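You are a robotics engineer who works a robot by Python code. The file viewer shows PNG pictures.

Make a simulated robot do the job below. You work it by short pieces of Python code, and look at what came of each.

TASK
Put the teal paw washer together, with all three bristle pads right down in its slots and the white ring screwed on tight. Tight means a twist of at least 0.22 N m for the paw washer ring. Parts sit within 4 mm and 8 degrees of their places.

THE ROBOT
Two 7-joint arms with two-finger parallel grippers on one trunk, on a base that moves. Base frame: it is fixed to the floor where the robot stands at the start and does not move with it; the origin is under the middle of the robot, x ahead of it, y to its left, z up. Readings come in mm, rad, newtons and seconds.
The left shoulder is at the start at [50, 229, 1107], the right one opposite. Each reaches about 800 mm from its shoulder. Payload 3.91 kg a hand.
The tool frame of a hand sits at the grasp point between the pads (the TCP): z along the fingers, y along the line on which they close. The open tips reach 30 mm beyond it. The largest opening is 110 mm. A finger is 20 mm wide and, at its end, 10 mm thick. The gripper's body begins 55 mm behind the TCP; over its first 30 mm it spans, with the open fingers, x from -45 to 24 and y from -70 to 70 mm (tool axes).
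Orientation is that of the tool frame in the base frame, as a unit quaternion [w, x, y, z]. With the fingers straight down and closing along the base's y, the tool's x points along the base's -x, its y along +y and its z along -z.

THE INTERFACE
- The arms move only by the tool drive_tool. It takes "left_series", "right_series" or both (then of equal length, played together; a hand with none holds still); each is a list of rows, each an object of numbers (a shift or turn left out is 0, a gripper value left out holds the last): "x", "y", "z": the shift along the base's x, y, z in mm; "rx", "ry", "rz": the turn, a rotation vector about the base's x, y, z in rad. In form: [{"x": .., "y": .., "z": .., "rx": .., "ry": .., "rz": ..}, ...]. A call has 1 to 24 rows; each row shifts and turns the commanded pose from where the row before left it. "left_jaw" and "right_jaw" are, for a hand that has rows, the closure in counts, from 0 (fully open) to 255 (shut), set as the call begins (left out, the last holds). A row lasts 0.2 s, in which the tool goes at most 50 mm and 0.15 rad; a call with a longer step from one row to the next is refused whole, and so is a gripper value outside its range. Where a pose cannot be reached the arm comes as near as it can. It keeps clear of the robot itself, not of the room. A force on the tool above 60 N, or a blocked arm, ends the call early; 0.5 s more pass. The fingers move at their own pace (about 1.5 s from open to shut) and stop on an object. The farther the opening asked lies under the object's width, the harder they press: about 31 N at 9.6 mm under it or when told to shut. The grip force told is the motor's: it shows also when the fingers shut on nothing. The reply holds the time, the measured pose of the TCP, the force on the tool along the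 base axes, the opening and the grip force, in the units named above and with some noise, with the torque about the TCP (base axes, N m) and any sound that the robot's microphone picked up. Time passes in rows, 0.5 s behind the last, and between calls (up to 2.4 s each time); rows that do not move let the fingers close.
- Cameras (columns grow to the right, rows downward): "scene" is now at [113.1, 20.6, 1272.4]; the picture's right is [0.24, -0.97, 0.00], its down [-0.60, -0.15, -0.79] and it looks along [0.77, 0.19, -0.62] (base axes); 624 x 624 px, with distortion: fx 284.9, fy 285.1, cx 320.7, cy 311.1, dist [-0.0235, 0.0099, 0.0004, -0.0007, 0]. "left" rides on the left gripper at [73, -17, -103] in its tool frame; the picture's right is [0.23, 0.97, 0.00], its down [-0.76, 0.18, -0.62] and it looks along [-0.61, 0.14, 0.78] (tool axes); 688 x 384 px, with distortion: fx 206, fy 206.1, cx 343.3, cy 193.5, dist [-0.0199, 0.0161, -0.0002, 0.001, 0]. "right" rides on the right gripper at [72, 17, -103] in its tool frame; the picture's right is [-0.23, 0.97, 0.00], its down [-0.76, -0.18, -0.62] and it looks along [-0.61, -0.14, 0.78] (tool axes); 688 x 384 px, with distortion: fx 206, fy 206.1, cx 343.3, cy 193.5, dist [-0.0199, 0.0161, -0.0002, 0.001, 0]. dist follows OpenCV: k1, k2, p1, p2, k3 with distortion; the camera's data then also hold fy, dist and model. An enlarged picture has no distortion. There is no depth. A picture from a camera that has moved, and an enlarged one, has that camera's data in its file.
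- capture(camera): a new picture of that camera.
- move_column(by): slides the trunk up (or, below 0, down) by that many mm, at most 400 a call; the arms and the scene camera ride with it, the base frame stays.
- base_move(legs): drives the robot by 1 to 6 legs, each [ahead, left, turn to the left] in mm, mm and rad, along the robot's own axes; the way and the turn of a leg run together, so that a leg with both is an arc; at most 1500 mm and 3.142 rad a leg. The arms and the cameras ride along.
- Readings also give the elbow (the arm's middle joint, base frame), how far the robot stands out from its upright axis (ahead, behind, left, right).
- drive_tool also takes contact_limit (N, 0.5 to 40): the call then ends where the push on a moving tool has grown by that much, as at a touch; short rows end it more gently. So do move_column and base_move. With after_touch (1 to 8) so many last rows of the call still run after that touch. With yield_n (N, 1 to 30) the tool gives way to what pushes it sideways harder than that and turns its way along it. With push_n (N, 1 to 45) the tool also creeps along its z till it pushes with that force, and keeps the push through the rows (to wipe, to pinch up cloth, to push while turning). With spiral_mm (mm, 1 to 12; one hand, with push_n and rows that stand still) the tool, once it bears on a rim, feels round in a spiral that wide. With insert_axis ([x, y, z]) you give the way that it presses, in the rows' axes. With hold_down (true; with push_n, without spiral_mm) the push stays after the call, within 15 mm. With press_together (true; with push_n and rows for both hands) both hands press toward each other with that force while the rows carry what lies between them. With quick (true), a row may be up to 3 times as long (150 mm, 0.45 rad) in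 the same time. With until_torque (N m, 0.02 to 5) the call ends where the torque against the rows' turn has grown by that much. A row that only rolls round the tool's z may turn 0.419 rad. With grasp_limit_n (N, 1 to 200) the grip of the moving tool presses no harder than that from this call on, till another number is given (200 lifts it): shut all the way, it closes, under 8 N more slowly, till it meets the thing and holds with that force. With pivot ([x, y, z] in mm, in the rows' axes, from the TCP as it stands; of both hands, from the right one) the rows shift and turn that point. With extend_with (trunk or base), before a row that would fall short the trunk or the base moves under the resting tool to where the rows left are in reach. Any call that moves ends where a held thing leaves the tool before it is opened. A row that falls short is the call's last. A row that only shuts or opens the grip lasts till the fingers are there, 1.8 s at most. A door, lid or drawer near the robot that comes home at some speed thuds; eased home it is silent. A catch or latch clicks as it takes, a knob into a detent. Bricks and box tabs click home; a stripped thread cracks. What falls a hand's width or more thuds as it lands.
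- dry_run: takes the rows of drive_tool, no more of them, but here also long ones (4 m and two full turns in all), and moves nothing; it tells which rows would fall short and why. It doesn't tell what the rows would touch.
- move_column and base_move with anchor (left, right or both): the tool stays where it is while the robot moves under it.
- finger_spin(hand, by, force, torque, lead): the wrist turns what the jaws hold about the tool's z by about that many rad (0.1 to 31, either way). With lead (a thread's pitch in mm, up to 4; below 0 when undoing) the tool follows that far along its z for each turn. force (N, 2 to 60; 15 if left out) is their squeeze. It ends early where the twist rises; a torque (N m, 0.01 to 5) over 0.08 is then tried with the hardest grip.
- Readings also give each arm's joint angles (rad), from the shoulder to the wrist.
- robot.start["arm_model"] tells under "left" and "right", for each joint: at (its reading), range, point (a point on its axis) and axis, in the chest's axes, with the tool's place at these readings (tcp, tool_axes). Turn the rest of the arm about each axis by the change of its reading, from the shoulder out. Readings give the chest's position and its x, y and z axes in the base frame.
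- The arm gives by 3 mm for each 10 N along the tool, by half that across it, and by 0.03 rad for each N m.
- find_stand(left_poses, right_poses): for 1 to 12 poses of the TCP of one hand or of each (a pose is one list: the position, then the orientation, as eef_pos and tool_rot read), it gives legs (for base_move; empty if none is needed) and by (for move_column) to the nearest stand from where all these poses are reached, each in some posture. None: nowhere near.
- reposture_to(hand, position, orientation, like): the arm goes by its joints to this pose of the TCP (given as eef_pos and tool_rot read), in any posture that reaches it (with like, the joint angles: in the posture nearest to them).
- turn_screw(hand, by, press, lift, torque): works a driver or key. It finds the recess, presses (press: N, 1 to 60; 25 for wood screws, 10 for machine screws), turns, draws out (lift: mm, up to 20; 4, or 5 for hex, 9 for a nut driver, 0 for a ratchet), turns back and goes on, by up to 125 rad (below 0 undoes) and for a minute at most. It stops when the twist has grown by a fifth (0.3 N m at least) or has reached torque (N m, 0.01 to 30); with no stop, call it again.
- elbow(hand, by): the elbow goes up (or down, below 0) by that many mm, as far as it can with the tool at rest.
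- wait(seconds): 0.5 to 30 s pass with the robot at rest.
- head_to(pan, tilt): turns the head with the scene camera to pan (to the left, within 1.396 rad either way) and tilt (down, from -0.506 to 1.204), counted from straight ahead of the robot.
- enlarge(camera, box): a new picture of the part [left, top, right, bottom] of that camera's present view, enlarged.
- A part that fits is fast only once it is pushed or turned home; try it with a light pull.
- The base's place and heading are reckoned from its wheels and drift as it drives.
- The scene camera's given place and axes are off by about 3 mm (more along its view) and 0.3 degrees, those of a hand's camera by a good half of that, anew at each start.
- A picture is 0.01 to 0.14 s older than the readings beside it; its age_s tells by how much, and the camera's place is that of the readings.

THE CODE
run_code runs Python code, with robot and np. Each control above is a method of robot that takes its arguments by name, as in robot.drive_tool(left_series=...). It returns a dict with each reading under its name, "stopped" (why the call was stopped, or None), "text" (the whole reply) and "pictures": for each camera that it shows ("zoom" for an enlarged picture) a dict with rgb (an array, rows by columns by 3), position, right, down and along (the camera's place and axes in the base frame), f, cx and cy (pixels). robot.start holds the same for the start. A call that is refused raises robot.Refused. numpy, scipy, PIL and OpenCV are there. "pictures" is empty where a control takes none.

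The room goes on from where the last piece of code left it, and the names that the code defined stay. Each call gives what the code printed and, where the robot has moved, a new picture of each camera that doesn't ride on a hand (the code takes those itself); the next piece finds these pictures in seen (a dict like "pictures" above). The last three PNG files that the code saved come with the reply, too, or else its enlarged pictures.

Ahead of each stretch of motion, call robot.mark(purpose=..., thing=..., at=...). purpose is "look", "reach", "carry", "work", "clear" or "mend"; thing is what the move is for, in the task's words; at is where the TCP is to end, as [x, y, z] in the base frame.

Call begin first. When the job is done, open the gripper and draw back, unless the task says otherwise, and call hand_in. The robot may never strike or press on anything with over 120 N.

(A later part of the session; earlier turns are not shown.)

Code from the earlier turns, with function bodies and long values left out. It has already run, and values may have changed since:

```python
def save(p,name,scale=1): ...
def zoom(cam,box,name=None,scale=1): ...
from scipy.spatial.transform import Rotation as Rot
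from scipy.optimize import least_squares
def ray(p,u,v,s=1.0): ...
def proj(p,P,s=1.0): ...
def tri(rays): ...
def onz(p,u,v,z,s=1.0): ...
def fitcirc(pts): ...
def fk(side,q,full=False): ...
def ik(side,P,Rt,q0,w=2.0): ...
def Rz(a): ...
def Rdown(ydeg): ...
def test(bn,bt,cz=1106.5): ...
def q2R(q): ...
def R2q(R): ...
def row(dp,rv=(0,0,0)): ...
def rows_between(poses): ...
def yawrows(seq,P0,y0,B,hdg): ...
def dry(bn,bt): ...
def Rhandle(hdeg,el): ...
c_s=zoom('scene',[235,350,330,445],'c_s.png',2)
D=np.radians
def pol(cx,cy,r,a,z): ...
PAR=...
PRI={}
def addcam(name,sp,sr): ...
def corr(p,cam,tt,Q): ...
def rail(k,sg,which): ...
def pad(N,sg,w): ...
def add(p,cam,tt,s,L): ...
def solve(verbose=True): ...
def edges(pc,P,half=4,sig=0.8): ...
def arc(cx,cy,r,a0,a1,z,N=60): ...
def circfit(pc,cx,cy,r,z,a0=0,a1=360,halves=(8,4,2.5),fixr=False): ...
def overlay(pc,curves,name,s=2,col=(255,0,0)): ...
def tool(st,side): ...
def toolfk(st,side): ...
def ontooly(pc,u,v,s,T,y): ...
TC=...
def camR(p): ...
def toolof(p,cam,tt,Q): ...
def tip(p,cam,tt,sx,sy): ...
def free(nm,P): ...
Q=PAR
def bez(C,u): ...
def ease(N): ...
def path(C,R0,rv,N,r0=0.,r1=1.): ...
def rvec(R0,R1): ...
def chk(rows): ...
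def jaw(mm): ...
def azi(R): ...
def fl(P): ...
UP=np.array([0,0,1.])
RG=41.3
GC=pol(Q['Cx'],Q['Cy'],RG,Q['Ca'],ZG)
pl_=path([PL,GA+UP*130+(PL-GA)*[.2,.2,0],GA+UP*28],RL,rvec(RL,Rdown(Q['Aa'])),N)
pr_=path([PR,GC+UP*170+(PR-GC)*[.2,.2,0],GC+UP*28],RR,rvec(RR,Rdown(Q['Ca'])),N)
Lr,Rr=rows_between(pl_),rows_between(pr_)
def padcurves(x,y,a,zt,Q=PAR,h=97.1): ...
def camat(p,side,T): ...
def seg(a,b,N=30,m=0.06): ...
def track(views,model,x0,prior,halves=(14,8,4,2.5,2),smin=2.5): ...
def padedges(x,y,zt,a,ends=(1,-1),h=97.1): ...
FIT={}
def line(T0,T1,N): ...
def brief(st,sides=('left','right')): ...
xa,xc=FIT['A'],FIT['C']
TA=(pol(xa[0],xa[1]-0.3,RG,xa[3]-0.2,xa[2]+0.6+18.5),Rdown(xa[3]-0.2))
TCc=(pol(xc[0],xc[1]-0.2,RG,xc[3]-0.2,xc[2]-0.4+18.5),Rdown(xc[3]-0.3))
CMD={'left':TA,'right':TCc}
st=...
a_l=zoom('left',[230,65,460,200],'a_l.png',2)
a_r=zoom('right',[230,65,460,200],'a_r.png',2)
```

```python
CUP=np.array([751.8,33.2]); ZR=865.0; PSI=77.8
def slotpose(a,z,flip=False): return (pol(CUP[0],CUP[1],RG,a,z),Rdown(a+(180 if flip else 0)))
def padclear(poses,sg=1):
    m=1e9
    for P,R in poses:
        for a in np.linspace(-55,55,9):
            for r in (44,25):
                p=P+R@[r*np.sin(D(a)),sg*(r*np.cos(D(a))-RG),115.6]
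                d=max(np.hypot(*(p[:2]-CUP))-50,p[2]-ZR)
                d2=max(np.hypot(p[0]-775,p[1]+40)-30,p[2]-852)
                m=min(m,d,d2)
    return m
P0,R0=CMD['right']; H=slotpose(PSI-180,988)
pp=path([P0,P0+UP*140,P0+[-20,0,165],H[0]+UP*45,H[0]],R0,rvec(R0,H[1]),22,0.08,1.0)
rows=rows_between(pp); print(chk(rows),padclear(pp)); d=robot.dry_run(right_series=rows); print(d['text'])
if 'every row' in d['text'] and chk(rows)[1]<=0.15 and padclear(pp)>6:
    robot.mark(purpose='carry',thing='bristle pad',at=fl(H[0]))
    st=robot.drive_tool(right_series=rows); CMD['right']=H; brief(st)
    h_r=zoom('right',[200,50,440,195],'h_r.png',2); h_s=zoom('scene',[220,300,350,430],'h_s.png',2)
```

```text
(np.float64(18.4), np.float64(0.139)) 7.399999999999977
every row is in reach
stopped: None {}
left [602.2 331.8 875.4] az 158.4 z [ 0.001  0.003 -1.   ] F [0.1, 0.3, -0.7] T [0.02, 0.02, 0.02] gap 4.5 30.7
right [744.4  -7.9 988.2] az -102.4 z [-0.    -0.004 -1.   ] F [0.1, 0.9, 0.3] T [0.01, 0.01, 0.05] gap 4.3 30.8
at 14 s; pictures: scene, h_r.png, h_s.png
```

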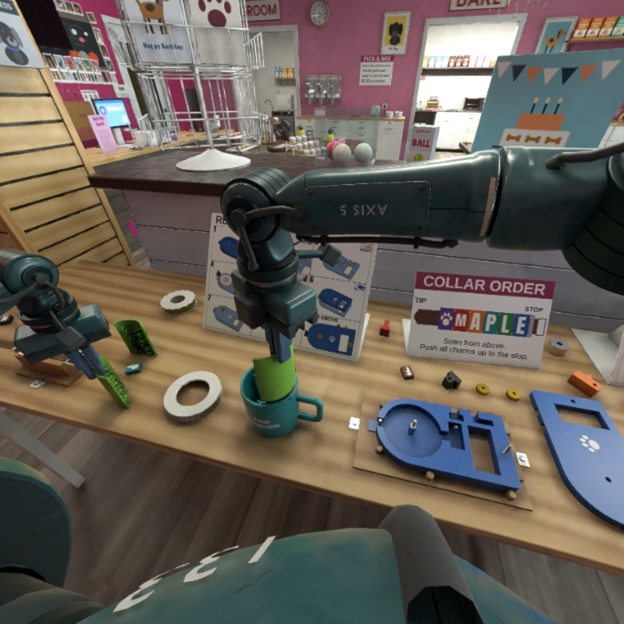

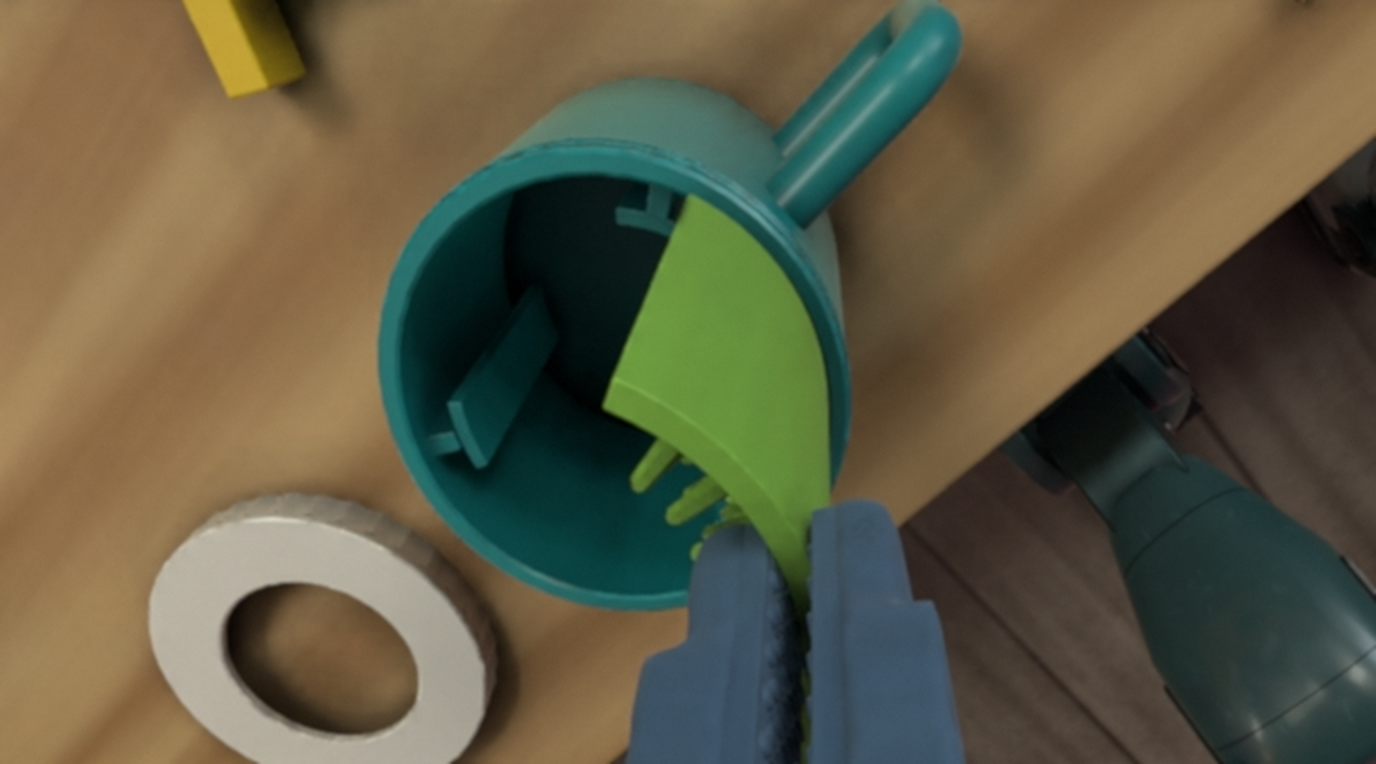

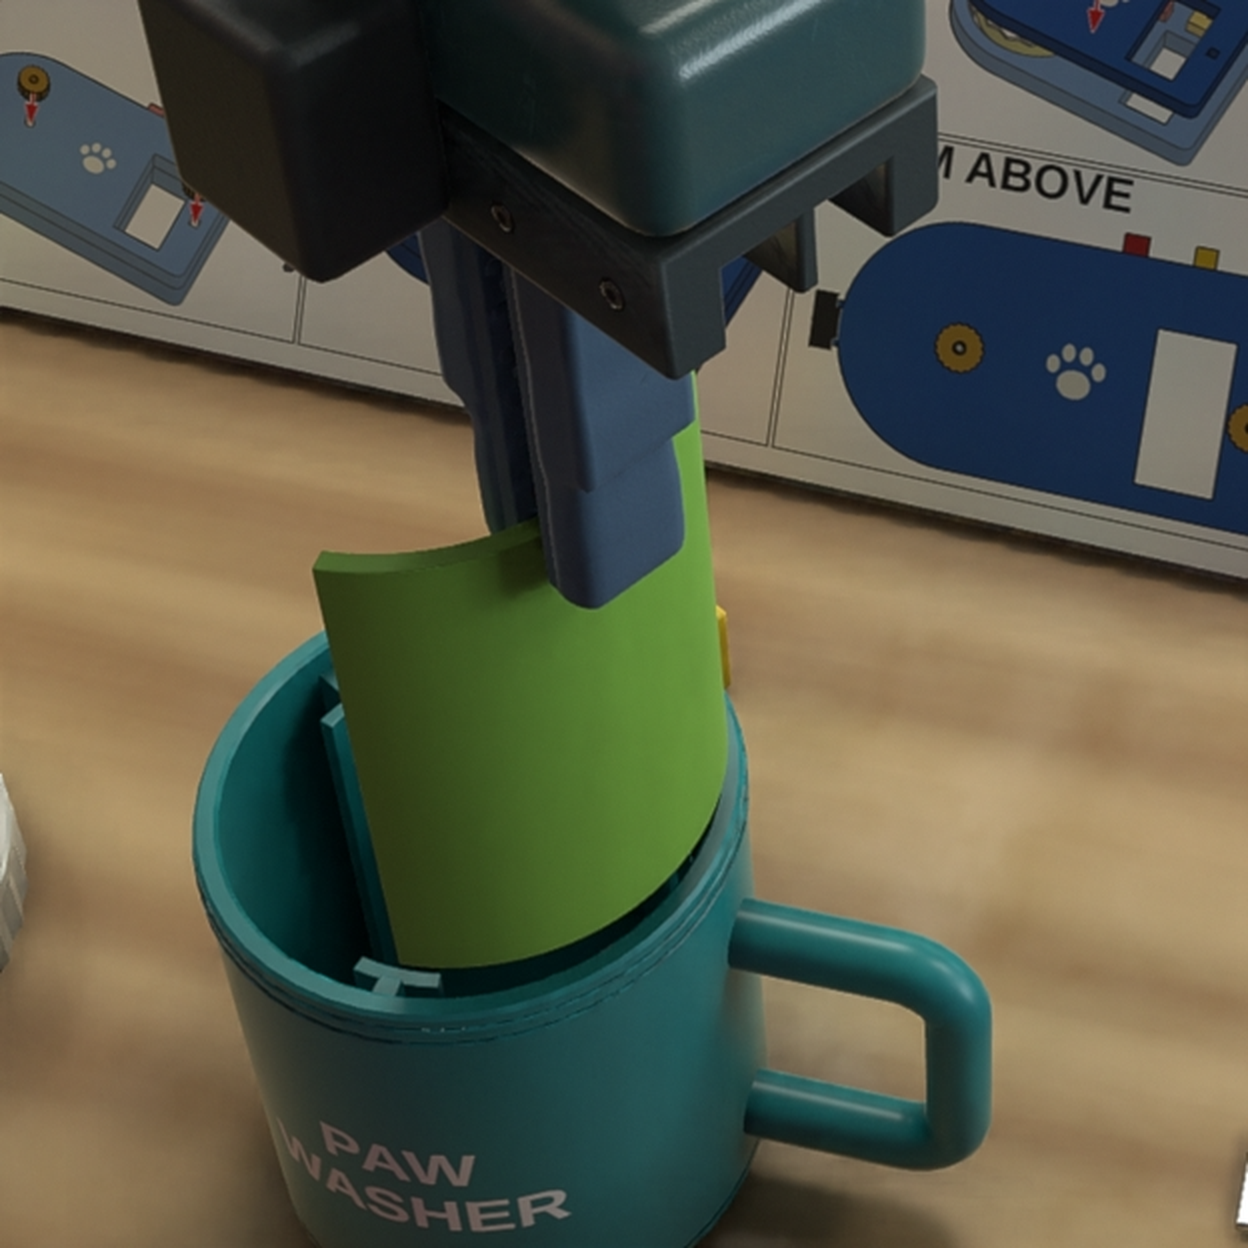

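```python
def cupcurves(x,y,zr,psi,rails=(0,1,2),rim=(0,360),draw=False):
    Q=PAR; L=[arc(x,y,45.6,rim[0],rim[1],zr,120)]; z=zr-8.05
    for k in rails:
        a=psi+120*k
        if draw:
            L.append(np.vstack([arc(x,y,Q['r1'],a-Q['al'],a+Q['al'],z,8),arc(x,y,Q['r2'],a+Q['al'],a-Q['al'],z,8),pol(x,y,Q['r1'],a-Q['al'],z)]))
            L.append(np.array([pol(x,y,r,a+s*Q['be'],z) for r,s in ((Q['r2'],1),(45.6,1),(45.6,-1),(Q['r2'],-1))]))
        else:
            L+=[arc(x,y,Q['r1'],a-10,a+10,z,16),arc(x,y,Q['r2'],a-10.5,a-4,z,6),arc(x,y,Q['r2'],a+4,a+10.5,z,6)]
            for s in (1,-1):
                L+=[seg(pol(x,y,Q['r2'],a+s*Q['be'],z),pol(x,y,43,a+s*Q['be'],z),6,0.2),seg(pol(x,y,Q['r1'],a+s*Q['al'],z),pol(x,y,Q['r2'],a+s*Q['al'],z),4,0.3)]
    return L
def shifted(pc,d): o=dict(pc); o['position']=pc['position']+np.array(d); return o
def padpts(x):
    # x: top axis point xyz, azimuth, tilt x, tilt y (deg)
    R=Rot.from_rotvec(D([x[4],x[5],0])).as_matrix()
    return lambda r,a,h: np.array(x[:3])+R@pol(0,0,r,x[3]+a,-h)
def paddraw(x):
    f=padpts(x); g=PAR['ga']; A=np.linspace(-g,g,30); L=[]
    for h in (0,97.1): L.append(np.array([f(43.9,a,h) for a in A]+[f(40,a,h) for a in A[::-1]]+[f(43.9,-g,h)]))
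    return L+[np.array([f(r,a,0),f(r,a,97.1)]) for r in (40,43.9) for a in (g,-g)]
def padmodel(specs):
    def m(x,i):
        f=padpts(x); L=[]
        for sp in specs[i]:
            if sp[0]=='arc': L.append(np.array([f(sp[1],a,sp[4]) for a in np.linspace(sp[2],sp[3],int(abs(sp[3]-sp[2])/2)+3)]))
            else: L.append(seg(f(sp[1],sp[2],sp[3]),f(sp[1],sp[2],sp[4]),25,0.03))
        return L
    return m
g=PAR['ga']
hr=camat(h_r,'right',(CMD['right'][0],tool(st,'right')[1])); hs=corr(h_s,'scene',99,PAR)
V=[]
for pc,rails,rim in ((hr,(0,2),(-40,170)),(hs,(1,),(90,300))):
    x,sd,q,m=track([pc],lambda x,i:cupcurves(*x,rails=rails,rim=rim),[*CUP,ZR,PSI],[2,2,0.5,0.3],halves=(7,5,3,2,2))
    print('cup',x,sd,q,m); V.append(shifted(pc,np.r_[CUP,ZR]-x[:3]))
specs=[[('arc',43.9,15,g-2,97.1),('arc',43.9,22,g-2,0),('arc',40,20,g-2,0),('v',40,g,0,97)],
       [('arc',43.9,-g+2,30,97.1),('arc',43.9,-g+2,-18,0),('arc',40,-g+2,-18,0),('v',43.9,-g,0,97)]]
x,sd,q,m=track(V,padmodel(specs),[*CUP,988-18.5,PSI-180,0,0],[3,3,3,2,2,2],halves=(12,8,5,3,2))
print('pad',x,sd,q,m); f=padpts(x)
for a in (-g,0,g):
    for h in (0,97.1):
        p=f(41.95,a,h)[:2]-CUP; print(round(a),h,'r',round(np.hypot(*p),2),'ang',round((np.degrees(np.arctan2(p[1],p[0]))-(PSI-180)+180)%360-180,2))
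for pc,nm in zip(V,('h_r.png','h_s.png')): overlay(pc,paddraw(x)+[(c,(255,255,0)) for c in cupcurves(*CUP,ZR,PSI,draw=True)],nm)
```

```text
cup [749.287  35.594 862.143  78.341] [0.108 0.243 0.428 0.289] 0.6 213
cup [752.888  33.979 862.601  76.314] [0.519 0.704 1.224 0.303] 0.76 172
pad [ 752.441   34.643  966.819 -104.326   -2.585   -1.157] [0.236 0.218 0.346 0.365 0.091 0.148] 0.66 172
-55 0 r 40.85 ang -58.44
-55 97.1 r 40.73 ang -51.7
0 0 r 40.36 ang -1.79
0 97.1 r 44.24 ang 2.05
55 0 r 41.25 ang 54.62
55 97.1 r 45.82 ang 52.74
at 14 s; pictures: h_r.png, h_s.png
```

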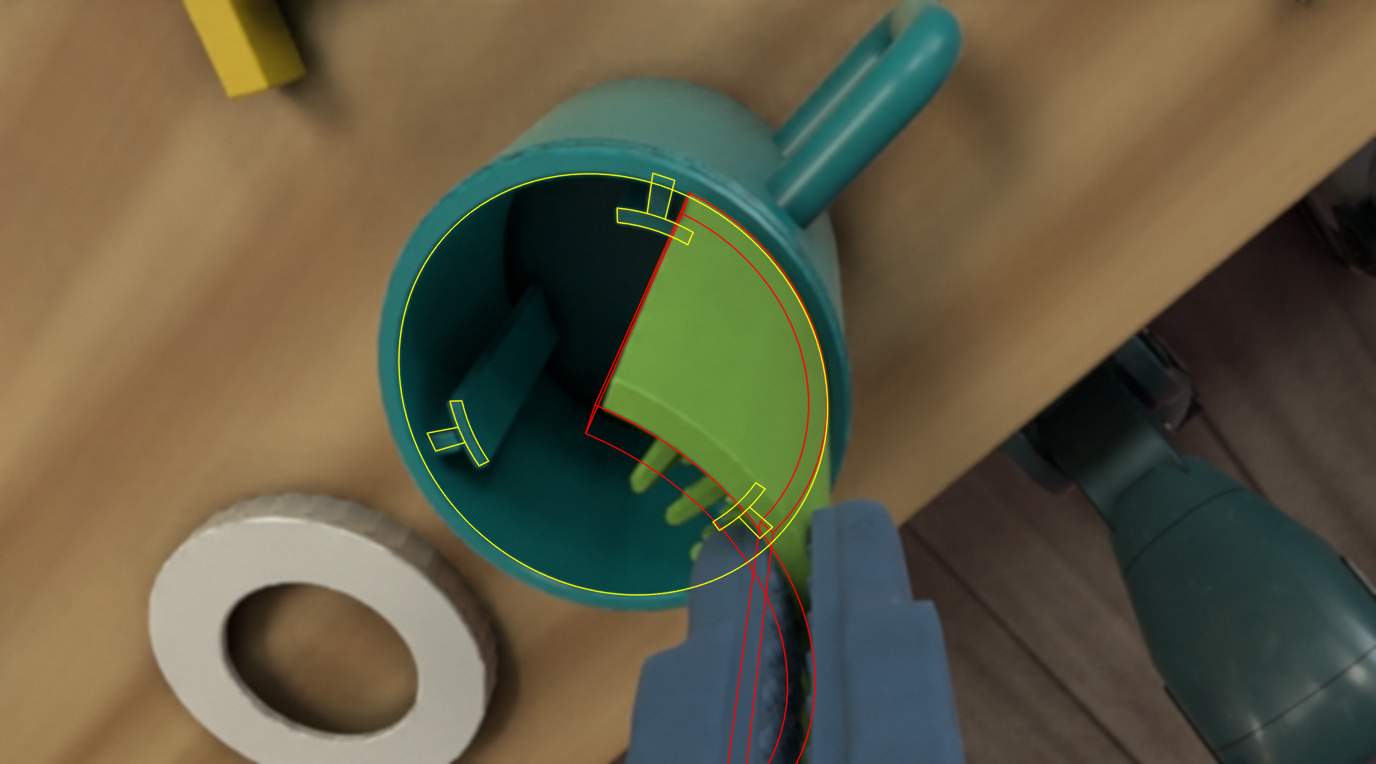

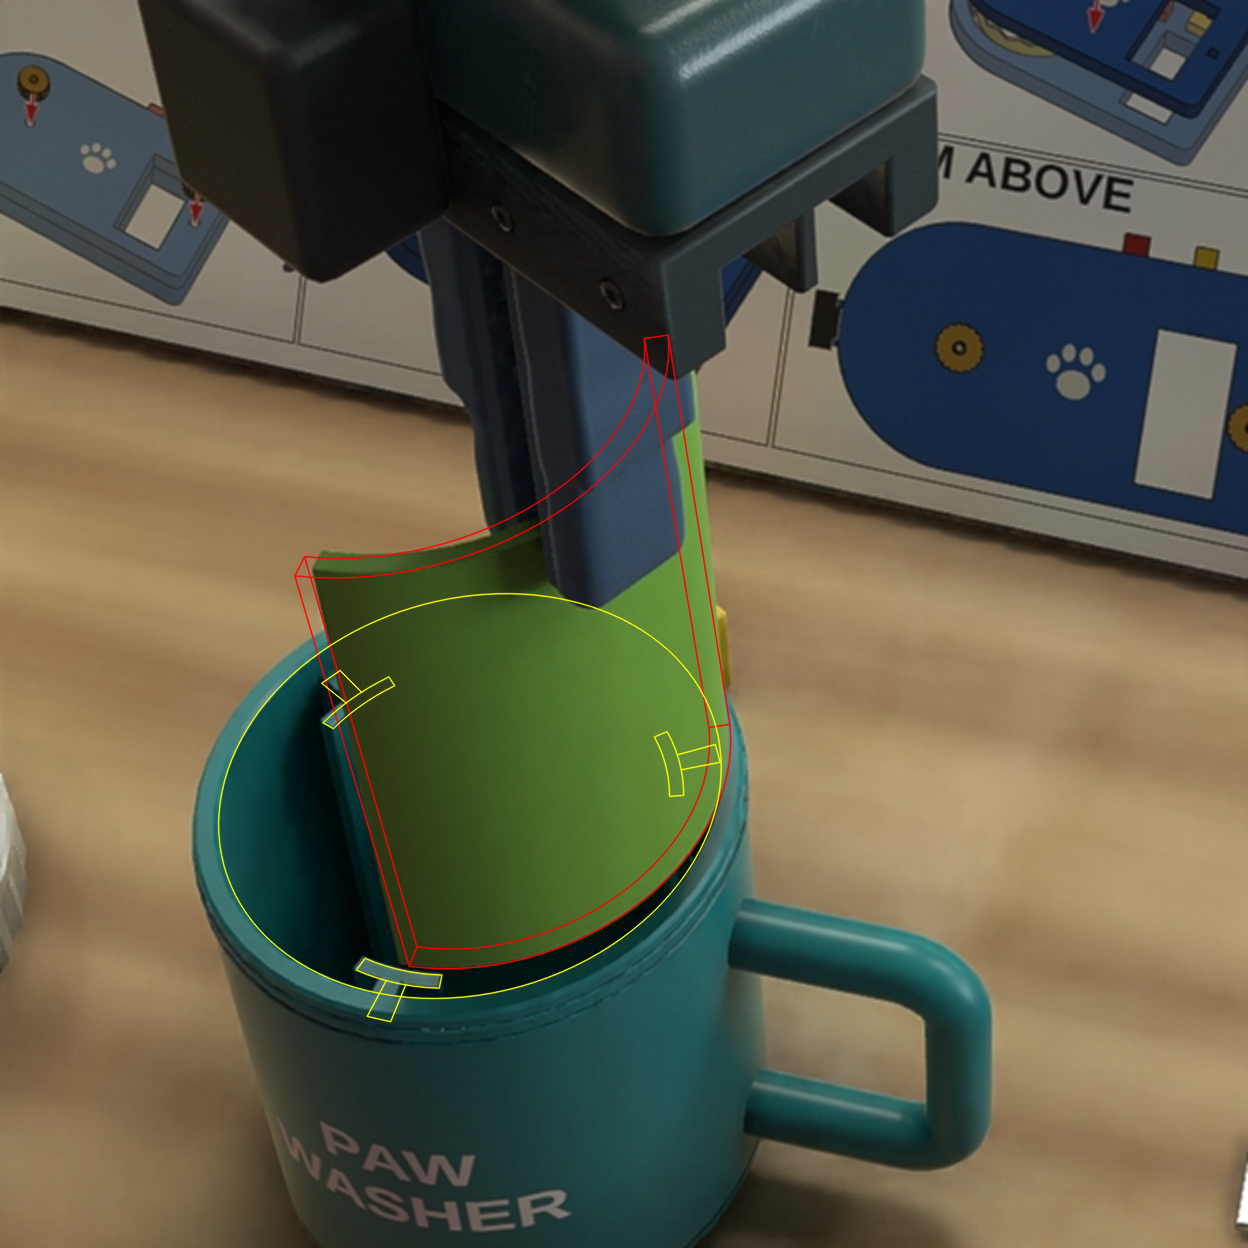

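```python
def scn(p):
    o=dict(p); o.update({k:c_s[k] for k in ('position','right','down','along')}); return corr(o,'scene',1,PAR)
def regcam(pc,rails,rim=None,zs=0.01):
    def m(x,i):
        L=cupcurves(*x,rails=rails,rim=rim or (0,1)); return L if rim else L[1:]
    x,sd,q,k=track([pc],m,[*CUP,ZR,PSI],[3,3,zs,0.01],halves=(6,4,3,2,2)); print('cup reg',x-np.r_[CUP,ZR,PSI],sd,q,k)
    return shifted(pc,np.r_[CUP,ZR]-x[:3]),np.r_[CUP,ZR]-x[:3]
def report(x,a0):
    f=padpts(x)
    for h in (0,97.1):
        o=[]
        for a in (-g,0,g):
            P=f(41.95,a,h); p=P[:2]-CUP; o.append(f"r {np.hypot(*p):.2f} ang {(np.degrees(np.arctan2(p[1],p[0]))-a0+180)%360-180:.2f} z {P[2]:.1f}")
        print('top' if h==0 else 'bot',' | '.join(o))
def fitpad(V,pts,x0,specs,a0):
    def f(x):
        F=padpts(x); return np.concatenate([proj(V[i],F(r,a,h),2)[0]-[u,v] for i,r,a,h,u,v in pts]+[(x-x0)/[2,2,2,1.5,1,1]])
    r=least_squares(f,np.array(x0,float)); print('manual',r.x,np.round(r.fun,1)); report(r.x,a0)
    x,sd,q,m=track(V,padmodel(specs),r.x,[1,1,1,1,.5,.5],halves=(3,2,2)); print('pad',x,sd,q,m); report(x,a0); return x
v0,dcam=regcam(hr,(0,2),(-40,170)); v1,_=regcam(scn(h_s),(1,),(90,300)); V=[v0,v1]
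pts=[(0,43.9,g,0,612,378),(0,40,g,0,602,406),(0,43.9,g,97.1,689,195),(1,43.9,-g,0,314,569),(1,40,-g,0,321,551),(1,43.9,-g,97.1,399,963)]
x=fitpad(V,pts,[*CUP,988-18.5,PSI-180,0,0],specs,PSI-180)
for pc,nm in zip(V,('h_r.png','h_s.png')): overlay(pc,paddraw(x)+[(c,(255,255,0)) for c in cupcurves(*CUP,ZR,PSI,draw=True)],nm)
```

```text
cup reg [-2.283  1.435 -0.     0.001] [0.112 0.115 0.01  0.011] 0.35 211
cup reg [-0.539  0.305 -0.    -0.   ] [0.073 0.085 0.01  0.01 ] 0.68 171
manual [ 754.481   32.172  966.5   -104.862   -0.316    0.208] [ 0.1 -0.9 -0.3  1.3  0.2  0.1 -1.2  0.7  1.7 -0.5 -0.1 -0.2  1.3 -0.5 -1.5 -1.8 -0.3  0.2]
top r 39.84 ang -54.69 z 966.7 | r 42.35 ang 1.20 z 966.8 | r 44.48 ang 53.89 z 966.6
bot r 40.38 ang -54.18 z 869.6 | r 42.95 ang 0.88 z 869.7 | r 44.65 ang 53.09 z 869.5
pad [ 755.037   32.729  965.627 -105.325   -0.646    0.278] [0.195 0.143 0.254 0.233 0.071 0.09 ] 0.75 195
top r 39.10 ang -55.61 z 966.0 | r 41.67 ang 1.34 z 966.1 | r 44.42 ang 54.47 z 965.9
bot r 39.96 ang -54.42 z 868.9 | r 42.84 ang 1.00 z 869.0 | r 44.93 ang 53.09 z 868.8
at 14 s; pictures: h_r.png, h_s.png
```

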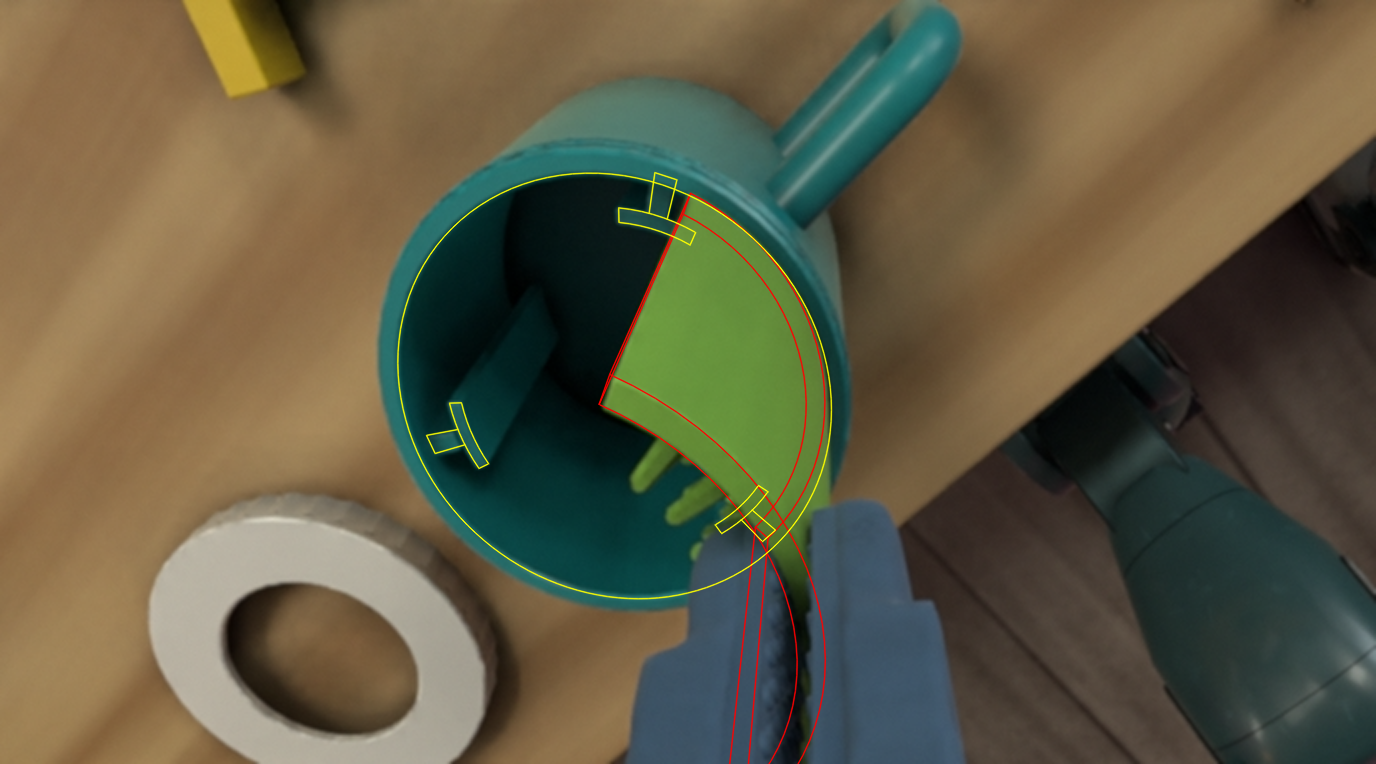

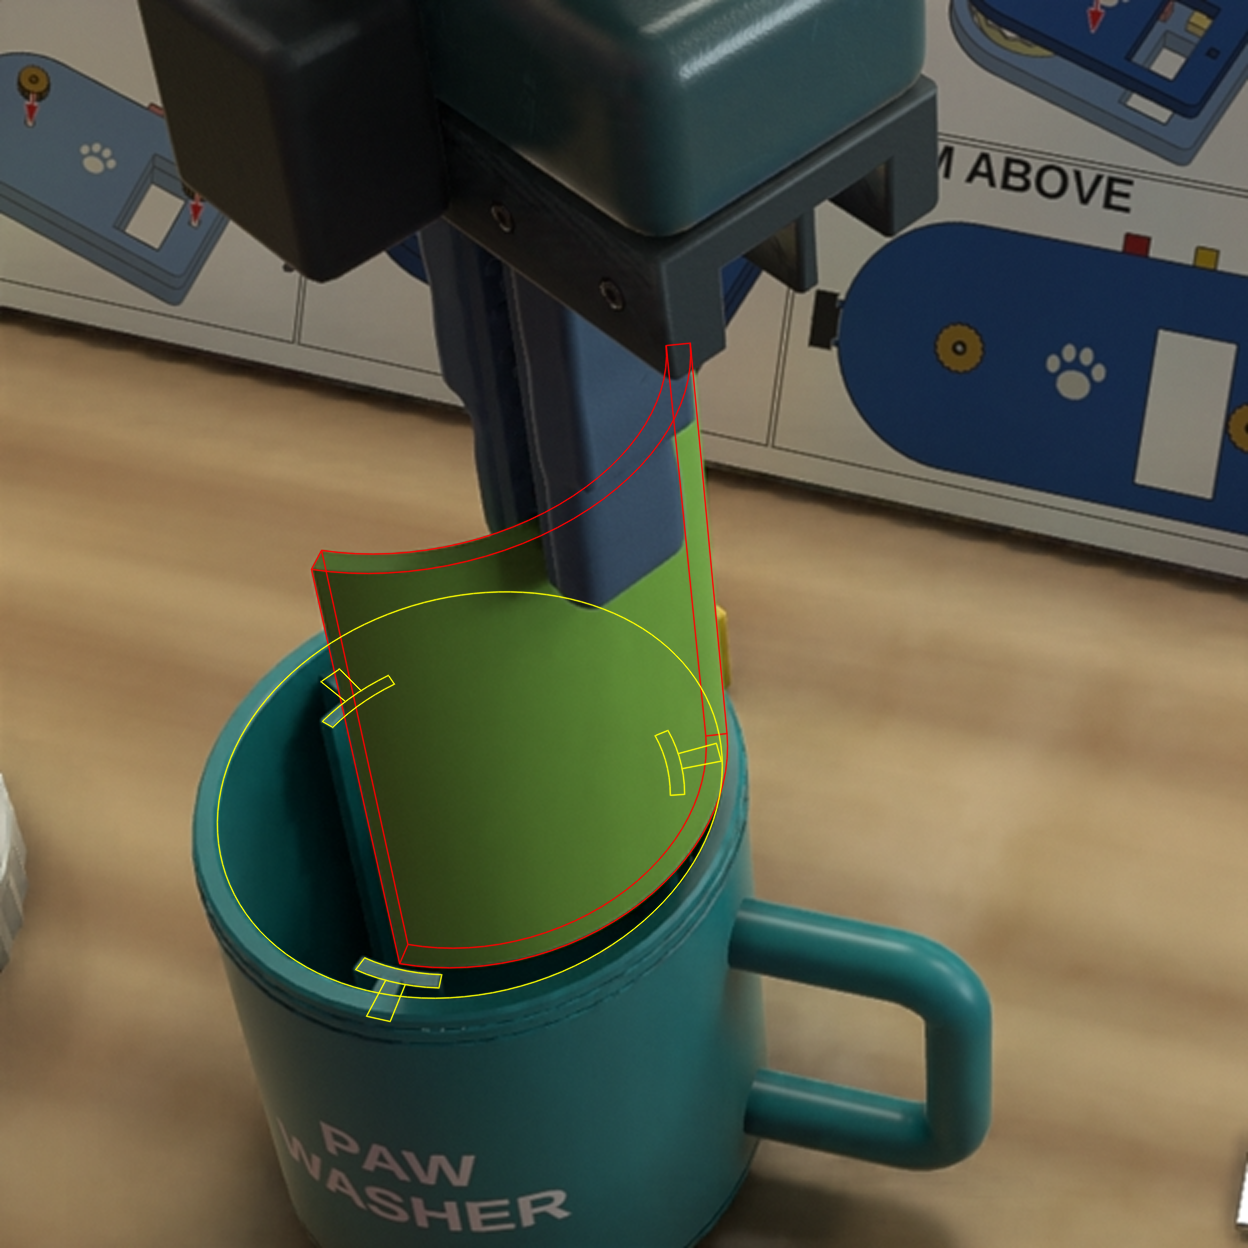

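```python
I0=(np.zeros(3),np.eye(3))
def intool(p,side,u,v,z,s=2): return onz(camat(p,side,I0),u,v,z,s)
print('expected',43.9*np.sin(D(g)),43.9*np.cos(D(g))-RG,40*np.sin(D(g)),40*np.cos(D(g))-RG)
for z in (17,18.5,20):
    print(z,'grasp R',intool(a_r,'right',470,320,z),intool(a_r,'right',459,351,z),intool(a_r,'right',552,124,z+97.1))
    print(z,'now   R',intool(h_r,'right',612,378,z),intool(h_r,'right',602,406,z),intool(h_r,'right',689,195,z+97.1))
    print(z,'grasp L',intool(a_l,'left',612,275,z),intool(a_l,'left',587,298,z),intool(a_l,'left',640,90,z+97.1))
print(st['text']); print(h_s['position'],c_s['position'],toolof(h_r,'right',9,PAR)[0],toolfk(st,'right')[0])
# fingertip corner in the scene picture
T=(CMD['right'][0],tool(st,'right')[1])
for sx in (-1,1): print(sx,proj(V[1],T[0]+T[1]@[sx*9.46,2.5,29.5],2))
h_r2=zoom('right',[260,65,355,160],'h_r2.png',2); h_s2=zoom('scene',[245,325,305,385],'h_s2.png',2)
l_=robot.capture(camera='left')['pictures']['left']; save(l_,'l_.png',2)
```

```text
expected 35.85181412262075 -15.965094748212469 32.66680102288907 -18.215803870808628
17 grasp R [ 36.109 -13.33   17.   ] [ 33.273 -15.554  17.   ] [ 35.34  -13.371 114.1  ]
17 now   R [ 36.088 -13.928  17.   ] [ 33.339 -16.102  17.   ] [ 35.372 -14.198 114.1  ]
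17 grasp L [ 35.738 -15.096  17.   ] [ 32.918 -17.122  17.   ] [ 35.593 -14.944 114.1  ]
18.5 grasp R [ 35.659 -13.712  18.5  ] [ 32.788 -15.963  18.5  ] [ 35.086 -13.583 115.6  ]
18.5 now   R [ 35.638 -14.317  18.5  ] [ 32.855 -16.518  18.5  ] [ 35.119 -14.415 115.6  ]
18.5 grasp L [ 35.266 -15.073  18.5  ] [ 32.41  -17.125  18.5  ] [ 35.332 -14.931 115.6  ]
20 grasp R [ 35.209 -14.093  20.   ] [ 32.303 -16.372  20.   ] [ 34.832 -13.794 117.1  ]
20 now   R [ 35.188 -14.706  20.   ] [ 32.37  -16.934  20.   ] [ 34.865 -14.632 117.1  ]
20 grasp L [ 34.793 -15.051  20.   ] [ 31.902 -17.128  20.   ] [ 35.07  -14.918 117.1  ]
clock: 14.2
left_eef_pos: [602.2, 331.8, 875.4]
left_tool_rot: [0.001, -0.562, 0.827, 0.001]
left_wrist_force: [0.1, 0.3, -0.7]
left_wrist_torque: [0.02, 0.02, 0.02]
left_finger_gap: 4.5
left_finger_force: 30.7
left_joint angles: [-0.244, 1.304, 0.344, 1.773, -1.81, 1.707, -2.15]
left_elbow: [317.0, 253.7, 1029.8]
right_eef_pos: [744.4, -7.9, 988.2]
right_tool_rot: [0.002, 0.994, -0.108, 0.0]
right_wrist_force: [0.1, 0.9, 0.3]
right_wrist_torque: [0.01, 0.01, 0.05]
right_finger_gap: 4.3
right_finger_force: 30.8
right_joint angles: [1.93, -0.211, -1.733, 1.314, -1.166, 1.443, 1.995]
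right_elbow: [788.6, -302.3, 1208.9]
right joints allow a turn about the tool's z of: [1.047, -5.061]
trunk travel left (down, up): [-327.0, 176.0]
robot x, y, heading: [428.8, -268.5, 0.308]
stands out: [459.0, 295.0, 587.0, 295.0]
chest position: [430.1, -266.3, 1108.2]
chest axes: [[0.9526, 0.3041, 0.0], [-0.3041, 0.9526, 0.0], [0.0, 0.0, 1.0]]
head pan, tilt: [0.241, 0.663]
[ 530.2 -212.1 1272.2] [ 529.4 -211.7 1272.5] [744.523  -9.183 987.856] [745.735  -8.108 989.278]
-1 [[533.921 585.915]]
1 [[629.518 519.36 ]]
at 14 s; pictures: h_r2.png, h_s2.png, l_.png
```

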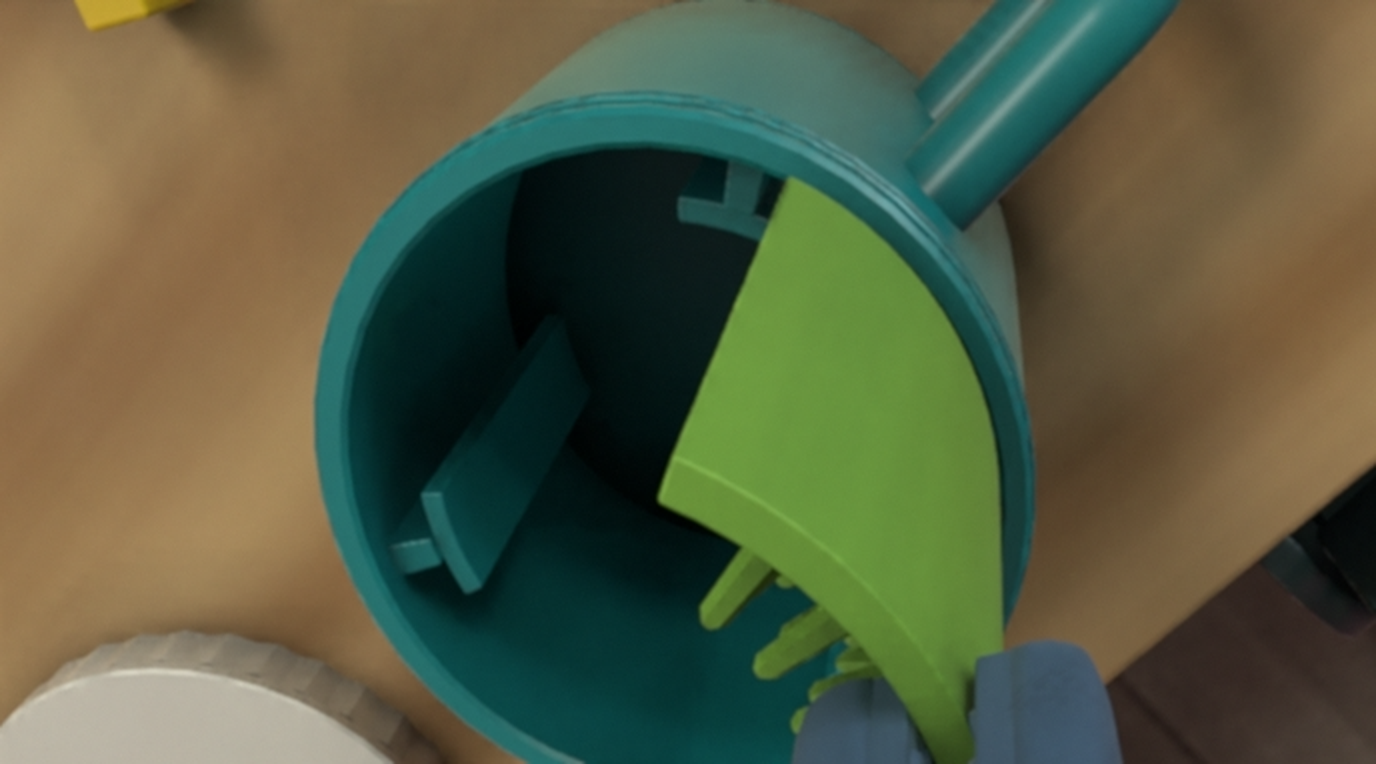

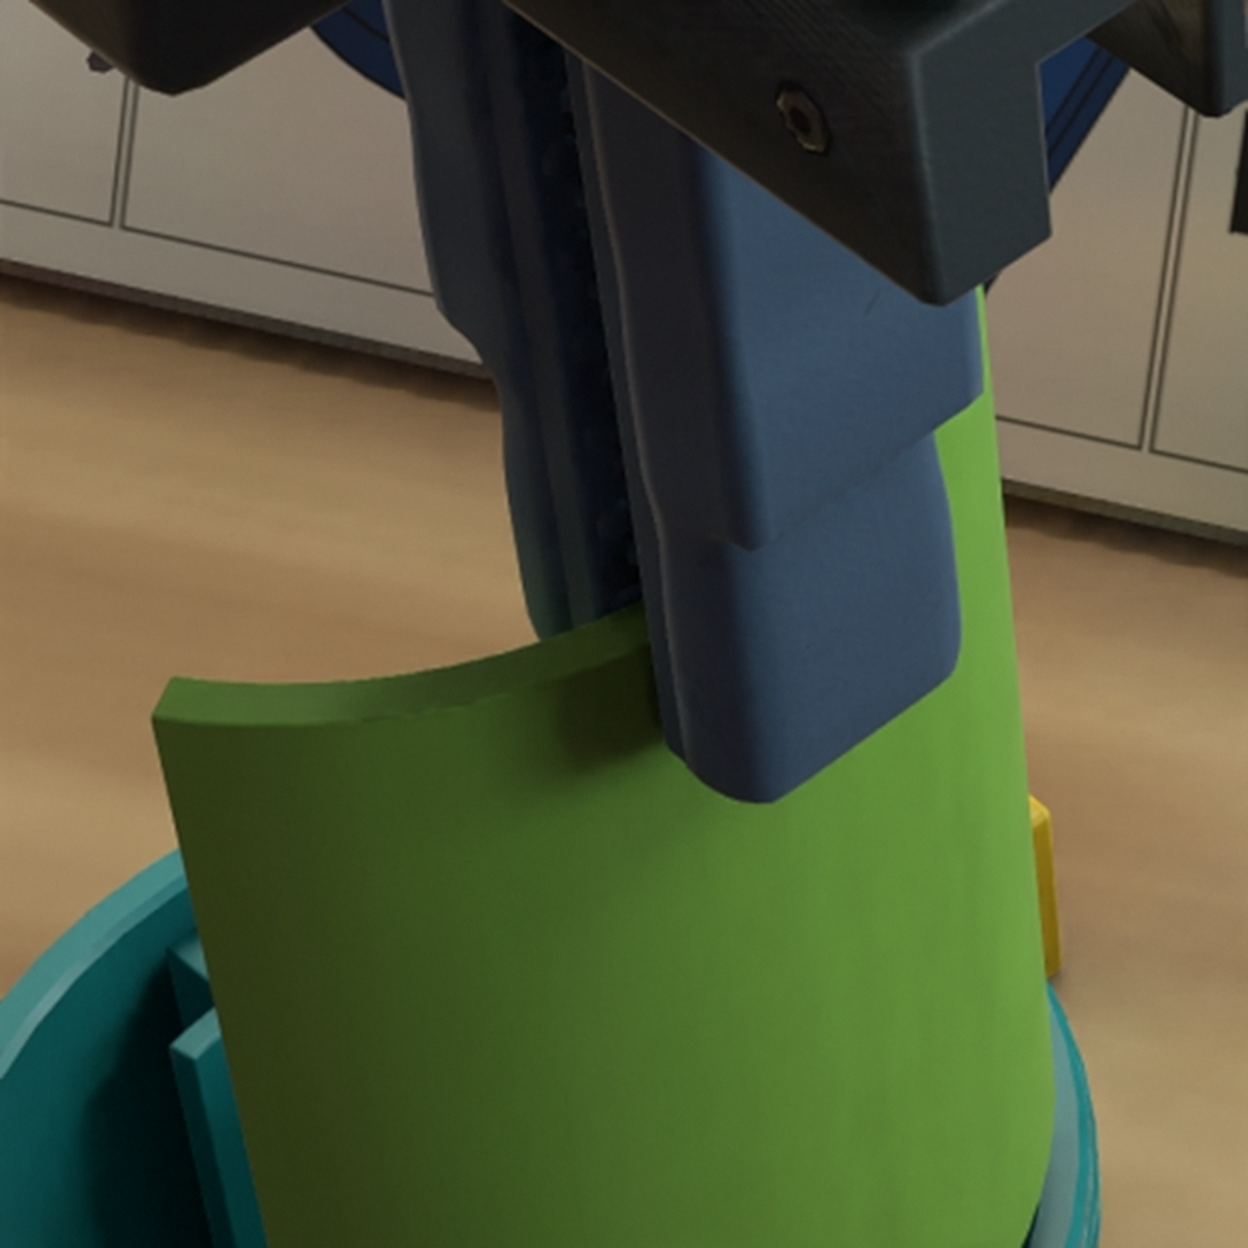

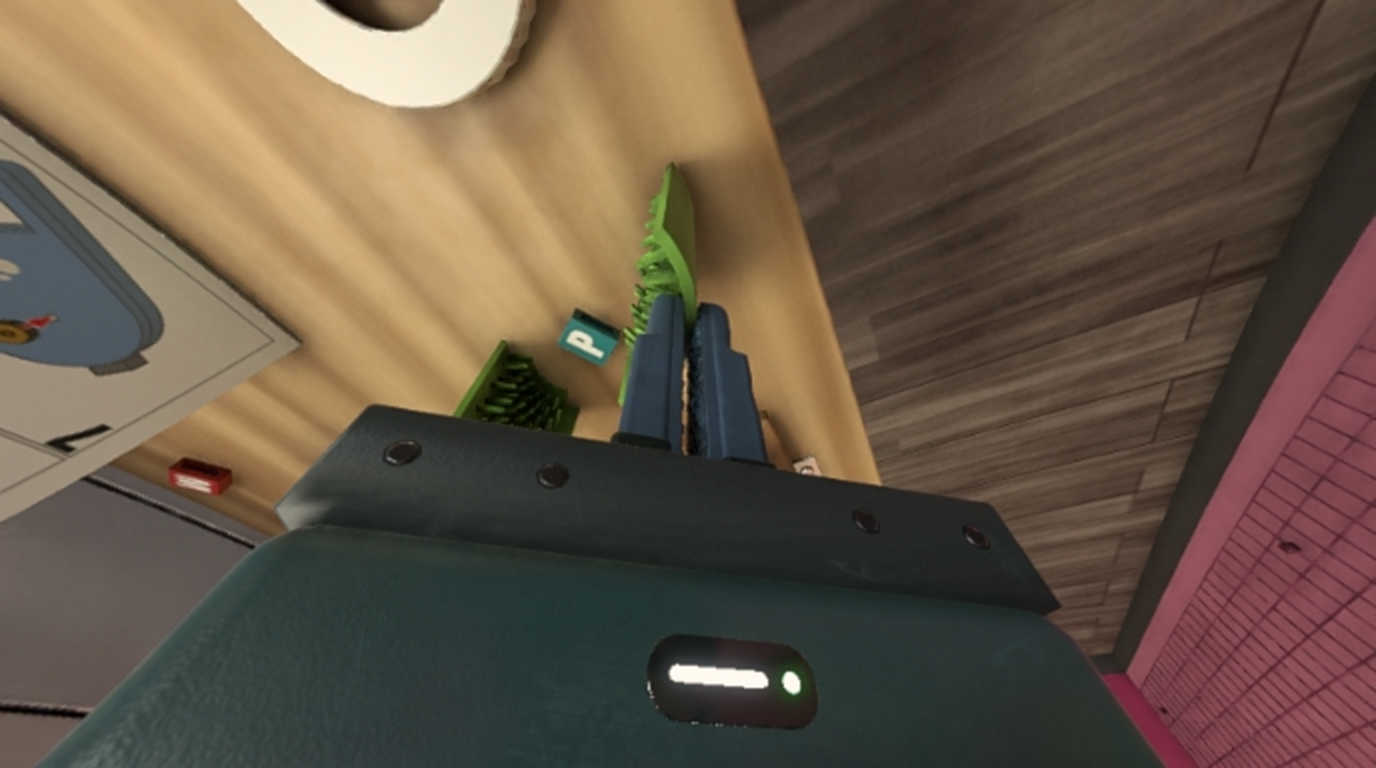

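```python
def addtool(nm,T,sp=0.9,sr=0.002):
    for i in range(6): PAR[f'{nm}t{i}']=0.; PRI[f'{nm}t{i}']=(0,sp if i<3 else sr)
    return lambda Q:(T[0]+[Q[f'{nm}t{i}'] for i in range(3)],Rot.from_rotvec([Q[f'{nm}t{i}'] for i in (3,4,5)]).as_matrix()@T[1])
def heldpad(nm,Tf,sg=1):
    for k,m,s_ in (('dx',0,1.),('dy',0,0.3),('dz',18.5,1.),('yaw',0,3.),('rx',0,0.7),('ry',0,0.7)): PAR[nm+k]=float(m); PRI[nm+k]=(m,s_)
    def F(Q,r,a,h):
        P,R=Tf(Q); Rl=Rot.from_rotvec(D([Q[nm+'rx'],Q[nm+'ry'],-Q[nm+'yaw']])).as_matrix()
        return P+R@(np.array([Q[nm+'dx'],Q[nm+'dy'],Q[nm+'dz']])+Rl@[sg*r*np.sin(D(a)),sg*(r*np.cos(D(a))-RG),h])
    return F
def nomcam(p,side,T):
    P,R=T; Rc=R@TC[side][1]; o=dict(p); o.update(position=P+R@TC[side][0],right=Rc[:,0],down=Rc[:,1],along=Rc[:,2]); return o
def loosen(cam,tt,sp,sr):
    for i in range(6): PRI[f'{cam}_{tt}_{i}']=(0,sp if i<3 else sr)
Tm=((tool(st,'right')[0]+toolfk(st,'right')[0]+toolof(h_r,'right',9,PAR)[0])/3,tool(st,'right')[1])
n_r2=nomcam(h_r2,'right',Tm)
Tf=lambda Q: toolof(n_r2,'right',3,Q)
FC=heldpad('hC',Tf)
def pt(F,r,a,h): return lambda Q:F(Q,Q[r],a*Q['ga'],h*Q['hp'])
cnt=[0]
def onarc(F,r,a,h):
    cnt[0]+=1; k=f'arc_a_b_{cnt[0]}'; PAR[k]=float(a); return lambda Q:F(Q,Q[r],Q[k],h*Q['hp'])
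def arcobs(F,pc,xx,r,rk,angs,h):
    f=padpts(xx); L=[]
    for a in angs:
        uv,s_=edges(pc,np.array([f(r,a+d,h*97.1) for d in (-1,0,1)]),4); L.append((onarc(F,rk,a,h),*((uv.mean(0)+0.5)*2-0.5)))
    return L
def like(p,pc): o=dict(p); o.update({k:pc[k] for k in ('position','right','down','along')}); return o
add(n_r2,'right',3,2,[(rail(0,-1,'i'),440,490),(rail(0,-1,'o'),421,493),(rail(0,1,'i'),482,587),(rail(0,1,'o'),467,594),(rail(0,-1,'w'),391,547),(rail(0,1,'w'),405,575),(rail(-1,1,'i'),679,220),(rail(-1,1,'o'),678,198),
  (pt(FC,'Rp',1,1),790,176),(pt(FC,'Rp',1,0),674,456),(pt(FC,'rp',1,0),658,499)]+arcobs(FC,like(h_r2,V[0]),x,43.9,'Rp',(45,30,15,0),1)+arcobs(FC,like(h_r2,V[0]),x,40,'rp',(48,24),0))
loosen('right',3,0.9,0.002)
add(h_s2,'scene',3,2,[(pt(FC,'rp',-1,0),173,676),(pt(FC,'Rp',-1,0),153,717),(rail(0,1,'o'),171,1046),(rail(0,1,'i'),193,1059),(lambda Q:Tf(Q)[0]+Tf(Q)[1]@[-Q['fw'],2.5,Q['fh']],668,744)])
add(h_s,'scene',3,2,[(pt(FC,'Rp',-1,1),399,963),(rail(1,-1,'i'),361,958),(rail(1,-1,'o'),354,970),(rail(1,1,'i'),440,974),(rail(1,1,'o'),439,988)]+arcobs(FC,V[1],x,43.9,'Rp',(-40,-20,0,20),1))
solve()
def rep2(F,a0):
    C=np.array([PAR['cx'],PAR['cy']])
    for h in (0,97.1):
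        o=[]
        for a in (-g,0,g):
            P=F(PAR,41.95,a,h); p=P[:2]-C; o.append(f"r {np.hypot(*p):.2f} ang {(np.degrees(np.arctan2(p[1],p[0]))-a0+180)%360-180:.2f} z {P[2]:.1f}")
        print('top' if h==0 else 'bot',' | '.join(o))
rep2(FC,PAR['psi']-180); print(Tf(PAR)[0])
```

```text
zt=761.6±0.91, cx=751.7±0.42, cy=33.29±0.41, psi=77.79±0.074, zr=857.3±0.72, r1=35.51±0.08, r2=38.16±0.084, al=11.79±0.051, be=2.745±0.1, ri=45.43±0.14, Rp=43.83±0.088, rp=40±0.085, ga=54.86±0.18, hp=97.13±0.23, Ax=642.2±0.62, Ay=316.3±0.88, Aa=157.8±0.11, Bx=690.1±0.62, By=396.2±1, Ba=24.63±0.16, Cx=864.7±0.58, Cy=-33.99±0.46, Ca=10.59±0.14, scene0=-2.501±0.59, scene1=2.111±0.65, scene2=3.304±0.88, scene3=-0.001508±0.00091, scene4=0.0006747±0.0011, scene5=0.001829±0.00089, left0=0.4694±0.21, left1=-0.8488±0.32, left2=0.2749±0.47, left3=-0.000108±0.0011, left4=0.001035±0.0011, left5=-0.002777±0.00088, right0=0.03589±0.21, right1=0.3287±0.32, right2=-0.1233±0.46, right3=-0.001645±0.0013, right4=0.0002656±0.0012, right5=-0.0002405±0.00089, ox=-2.396±0.96, oy=6.159±1.2, oth=-0.001983±0.0013, fw=9.451±0.056, fg=55.35±0.13, fh=29.27±0.4, hCdx=-1.548±0.094, hCdy=-0.1599±0.16, hCdz=20.35±0.45, hCyaw=-2.449±0.16, hCrx=-0.1684±0.089, hCry=-0.1037±0.092
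[2.46, 1.35, 2.32, 1.2, 1.19, 1.06, 0.76, 1.05, 1.09, 0.85, 1.39, 0.77, 1.03, 0.63, 1.45, 1.34, 1.39, 1.49, 0.45, 0.69]
top r 40.09 ang -54.01 z 967.4 | r 42.94 ang 1.23 z 967.4 | r 44.92 ang 53.27 z 967.3
bot r 40.54 ang -53.39 z 870.3 | r 43.56 ang 1.09 z 870.4 | r 45.21 ang 52.56 z 870.2
[745.118  -8.658 987.797]
at 14 s; pictures: none, as the robot has not moved
```

```python
def trim(F,Tf,a0):
    C=np.array([PAR['cx'],PAR['cy']]); A=[];B_=[]
    for h,w in ((0,1),(97.1,3)):
        for a in (-g,0,g):
            for _ in range(w): A.append(F(PAR,41.95,a,h)[:2]); B_.append(pol(*C,41.85,a0+a,0)[:2])
    A=np.array(A);B_=np.array(B_); P=Tf(PAR)[0][:2]
    r=least_squares(lambda q:((A-P)@Rz(q[2])[:2,:2].T+P+q[:2]-B_).ravel(),[0,0,0]); return r.x
tq=trim(FC,Tf,PAR['psi']-180); print(tq,np.degrees(tq[2]))
rows=[row([tq[0]*.6,tq[1]*.6,-1],[0,0,tq[2]*.6]),row([tq[0]*.4,tq[1]*.4,-2],[0,0,tq[2]*.4])]+[row([0,0,-3.5])]*4+[row([0,0,-4.8])]*15+[row([0,0,-2])]
dz=sum(r['z'] for r in rows); end=CMD['right'][0]+[tq[0],tq[1],dz]; print(end)
robot.mark(purpose='carry',thing='bristle pad',at=fl(end))
st=robot.drive_tool(right_series=rows,contact_limit=4); print(st['text'])
if st['stopped'] is None: CMD['right']=(end,Rz(tq[2])@CMD['right'][1])
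i_r=zoom('right',[170,40,440,230],'i_r.png',2); i_s=zoom('scene',[225,335,335,445],'i_s.png',2)
```

```text
[-0.543  1.749  0.048] 2.767447825301653
[742.529  -5.418 897.   ]
clock: 18.9
left_eef_pos: [602.2, 331.8, 875.4]
left_tool_rot: [0.001, -0.562, 0.827, 0.001]
left_wrist_force: [-0.6, 0.5, 0.3]
left_wrist_torque: [0.01, -0.05, 0.04]
left_finger_gap: 4.5
left_finger_force: 30.6
left_joint angles: [-0.244, 1.304, 0.344, 1.773, -1.81, 1.707, -2.15]
left_elbow: [317.0, 253.7, 1029.8]
right_eef_pos: [744.9, -5.7, 895.7]
right_tool_rot: [0.002, 0.997, -0.081, 0.0]
right_wrist_force: [-0.4, 0.5, -1.7]
right_wrist_torque: [0.02, -0.01, 0.01]
right_finger_gap: 4.3
right_finger_force: 31.2
right_joint angles: [1.78, -0.244, -1.864, 1.33, -1.279, 1.3, 1.974]
right_elbow: [796.5, -292.0, 1161.8]
right joints allow a turn about the tool's z of: [1.047, -4.887]
trunk travel left (down, up): [-327.0, 176.0]
robot x, y, heading: [428.8, -268.5, 0.308]
stands out: [463.0, 295.0, 587.0, 295.0]
chest position: [430.2, -266.3, 1108.2]
chest axes: [[0.9526, 0.3041, -0.0001], [-0.3041, 0.9526, 0.0], [0.0001, 0.0001, 1.0]]
head pan, tilt: [0.241, 0.663]
at 19 s; pictures: scene, i_r.png, i_s.png
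```

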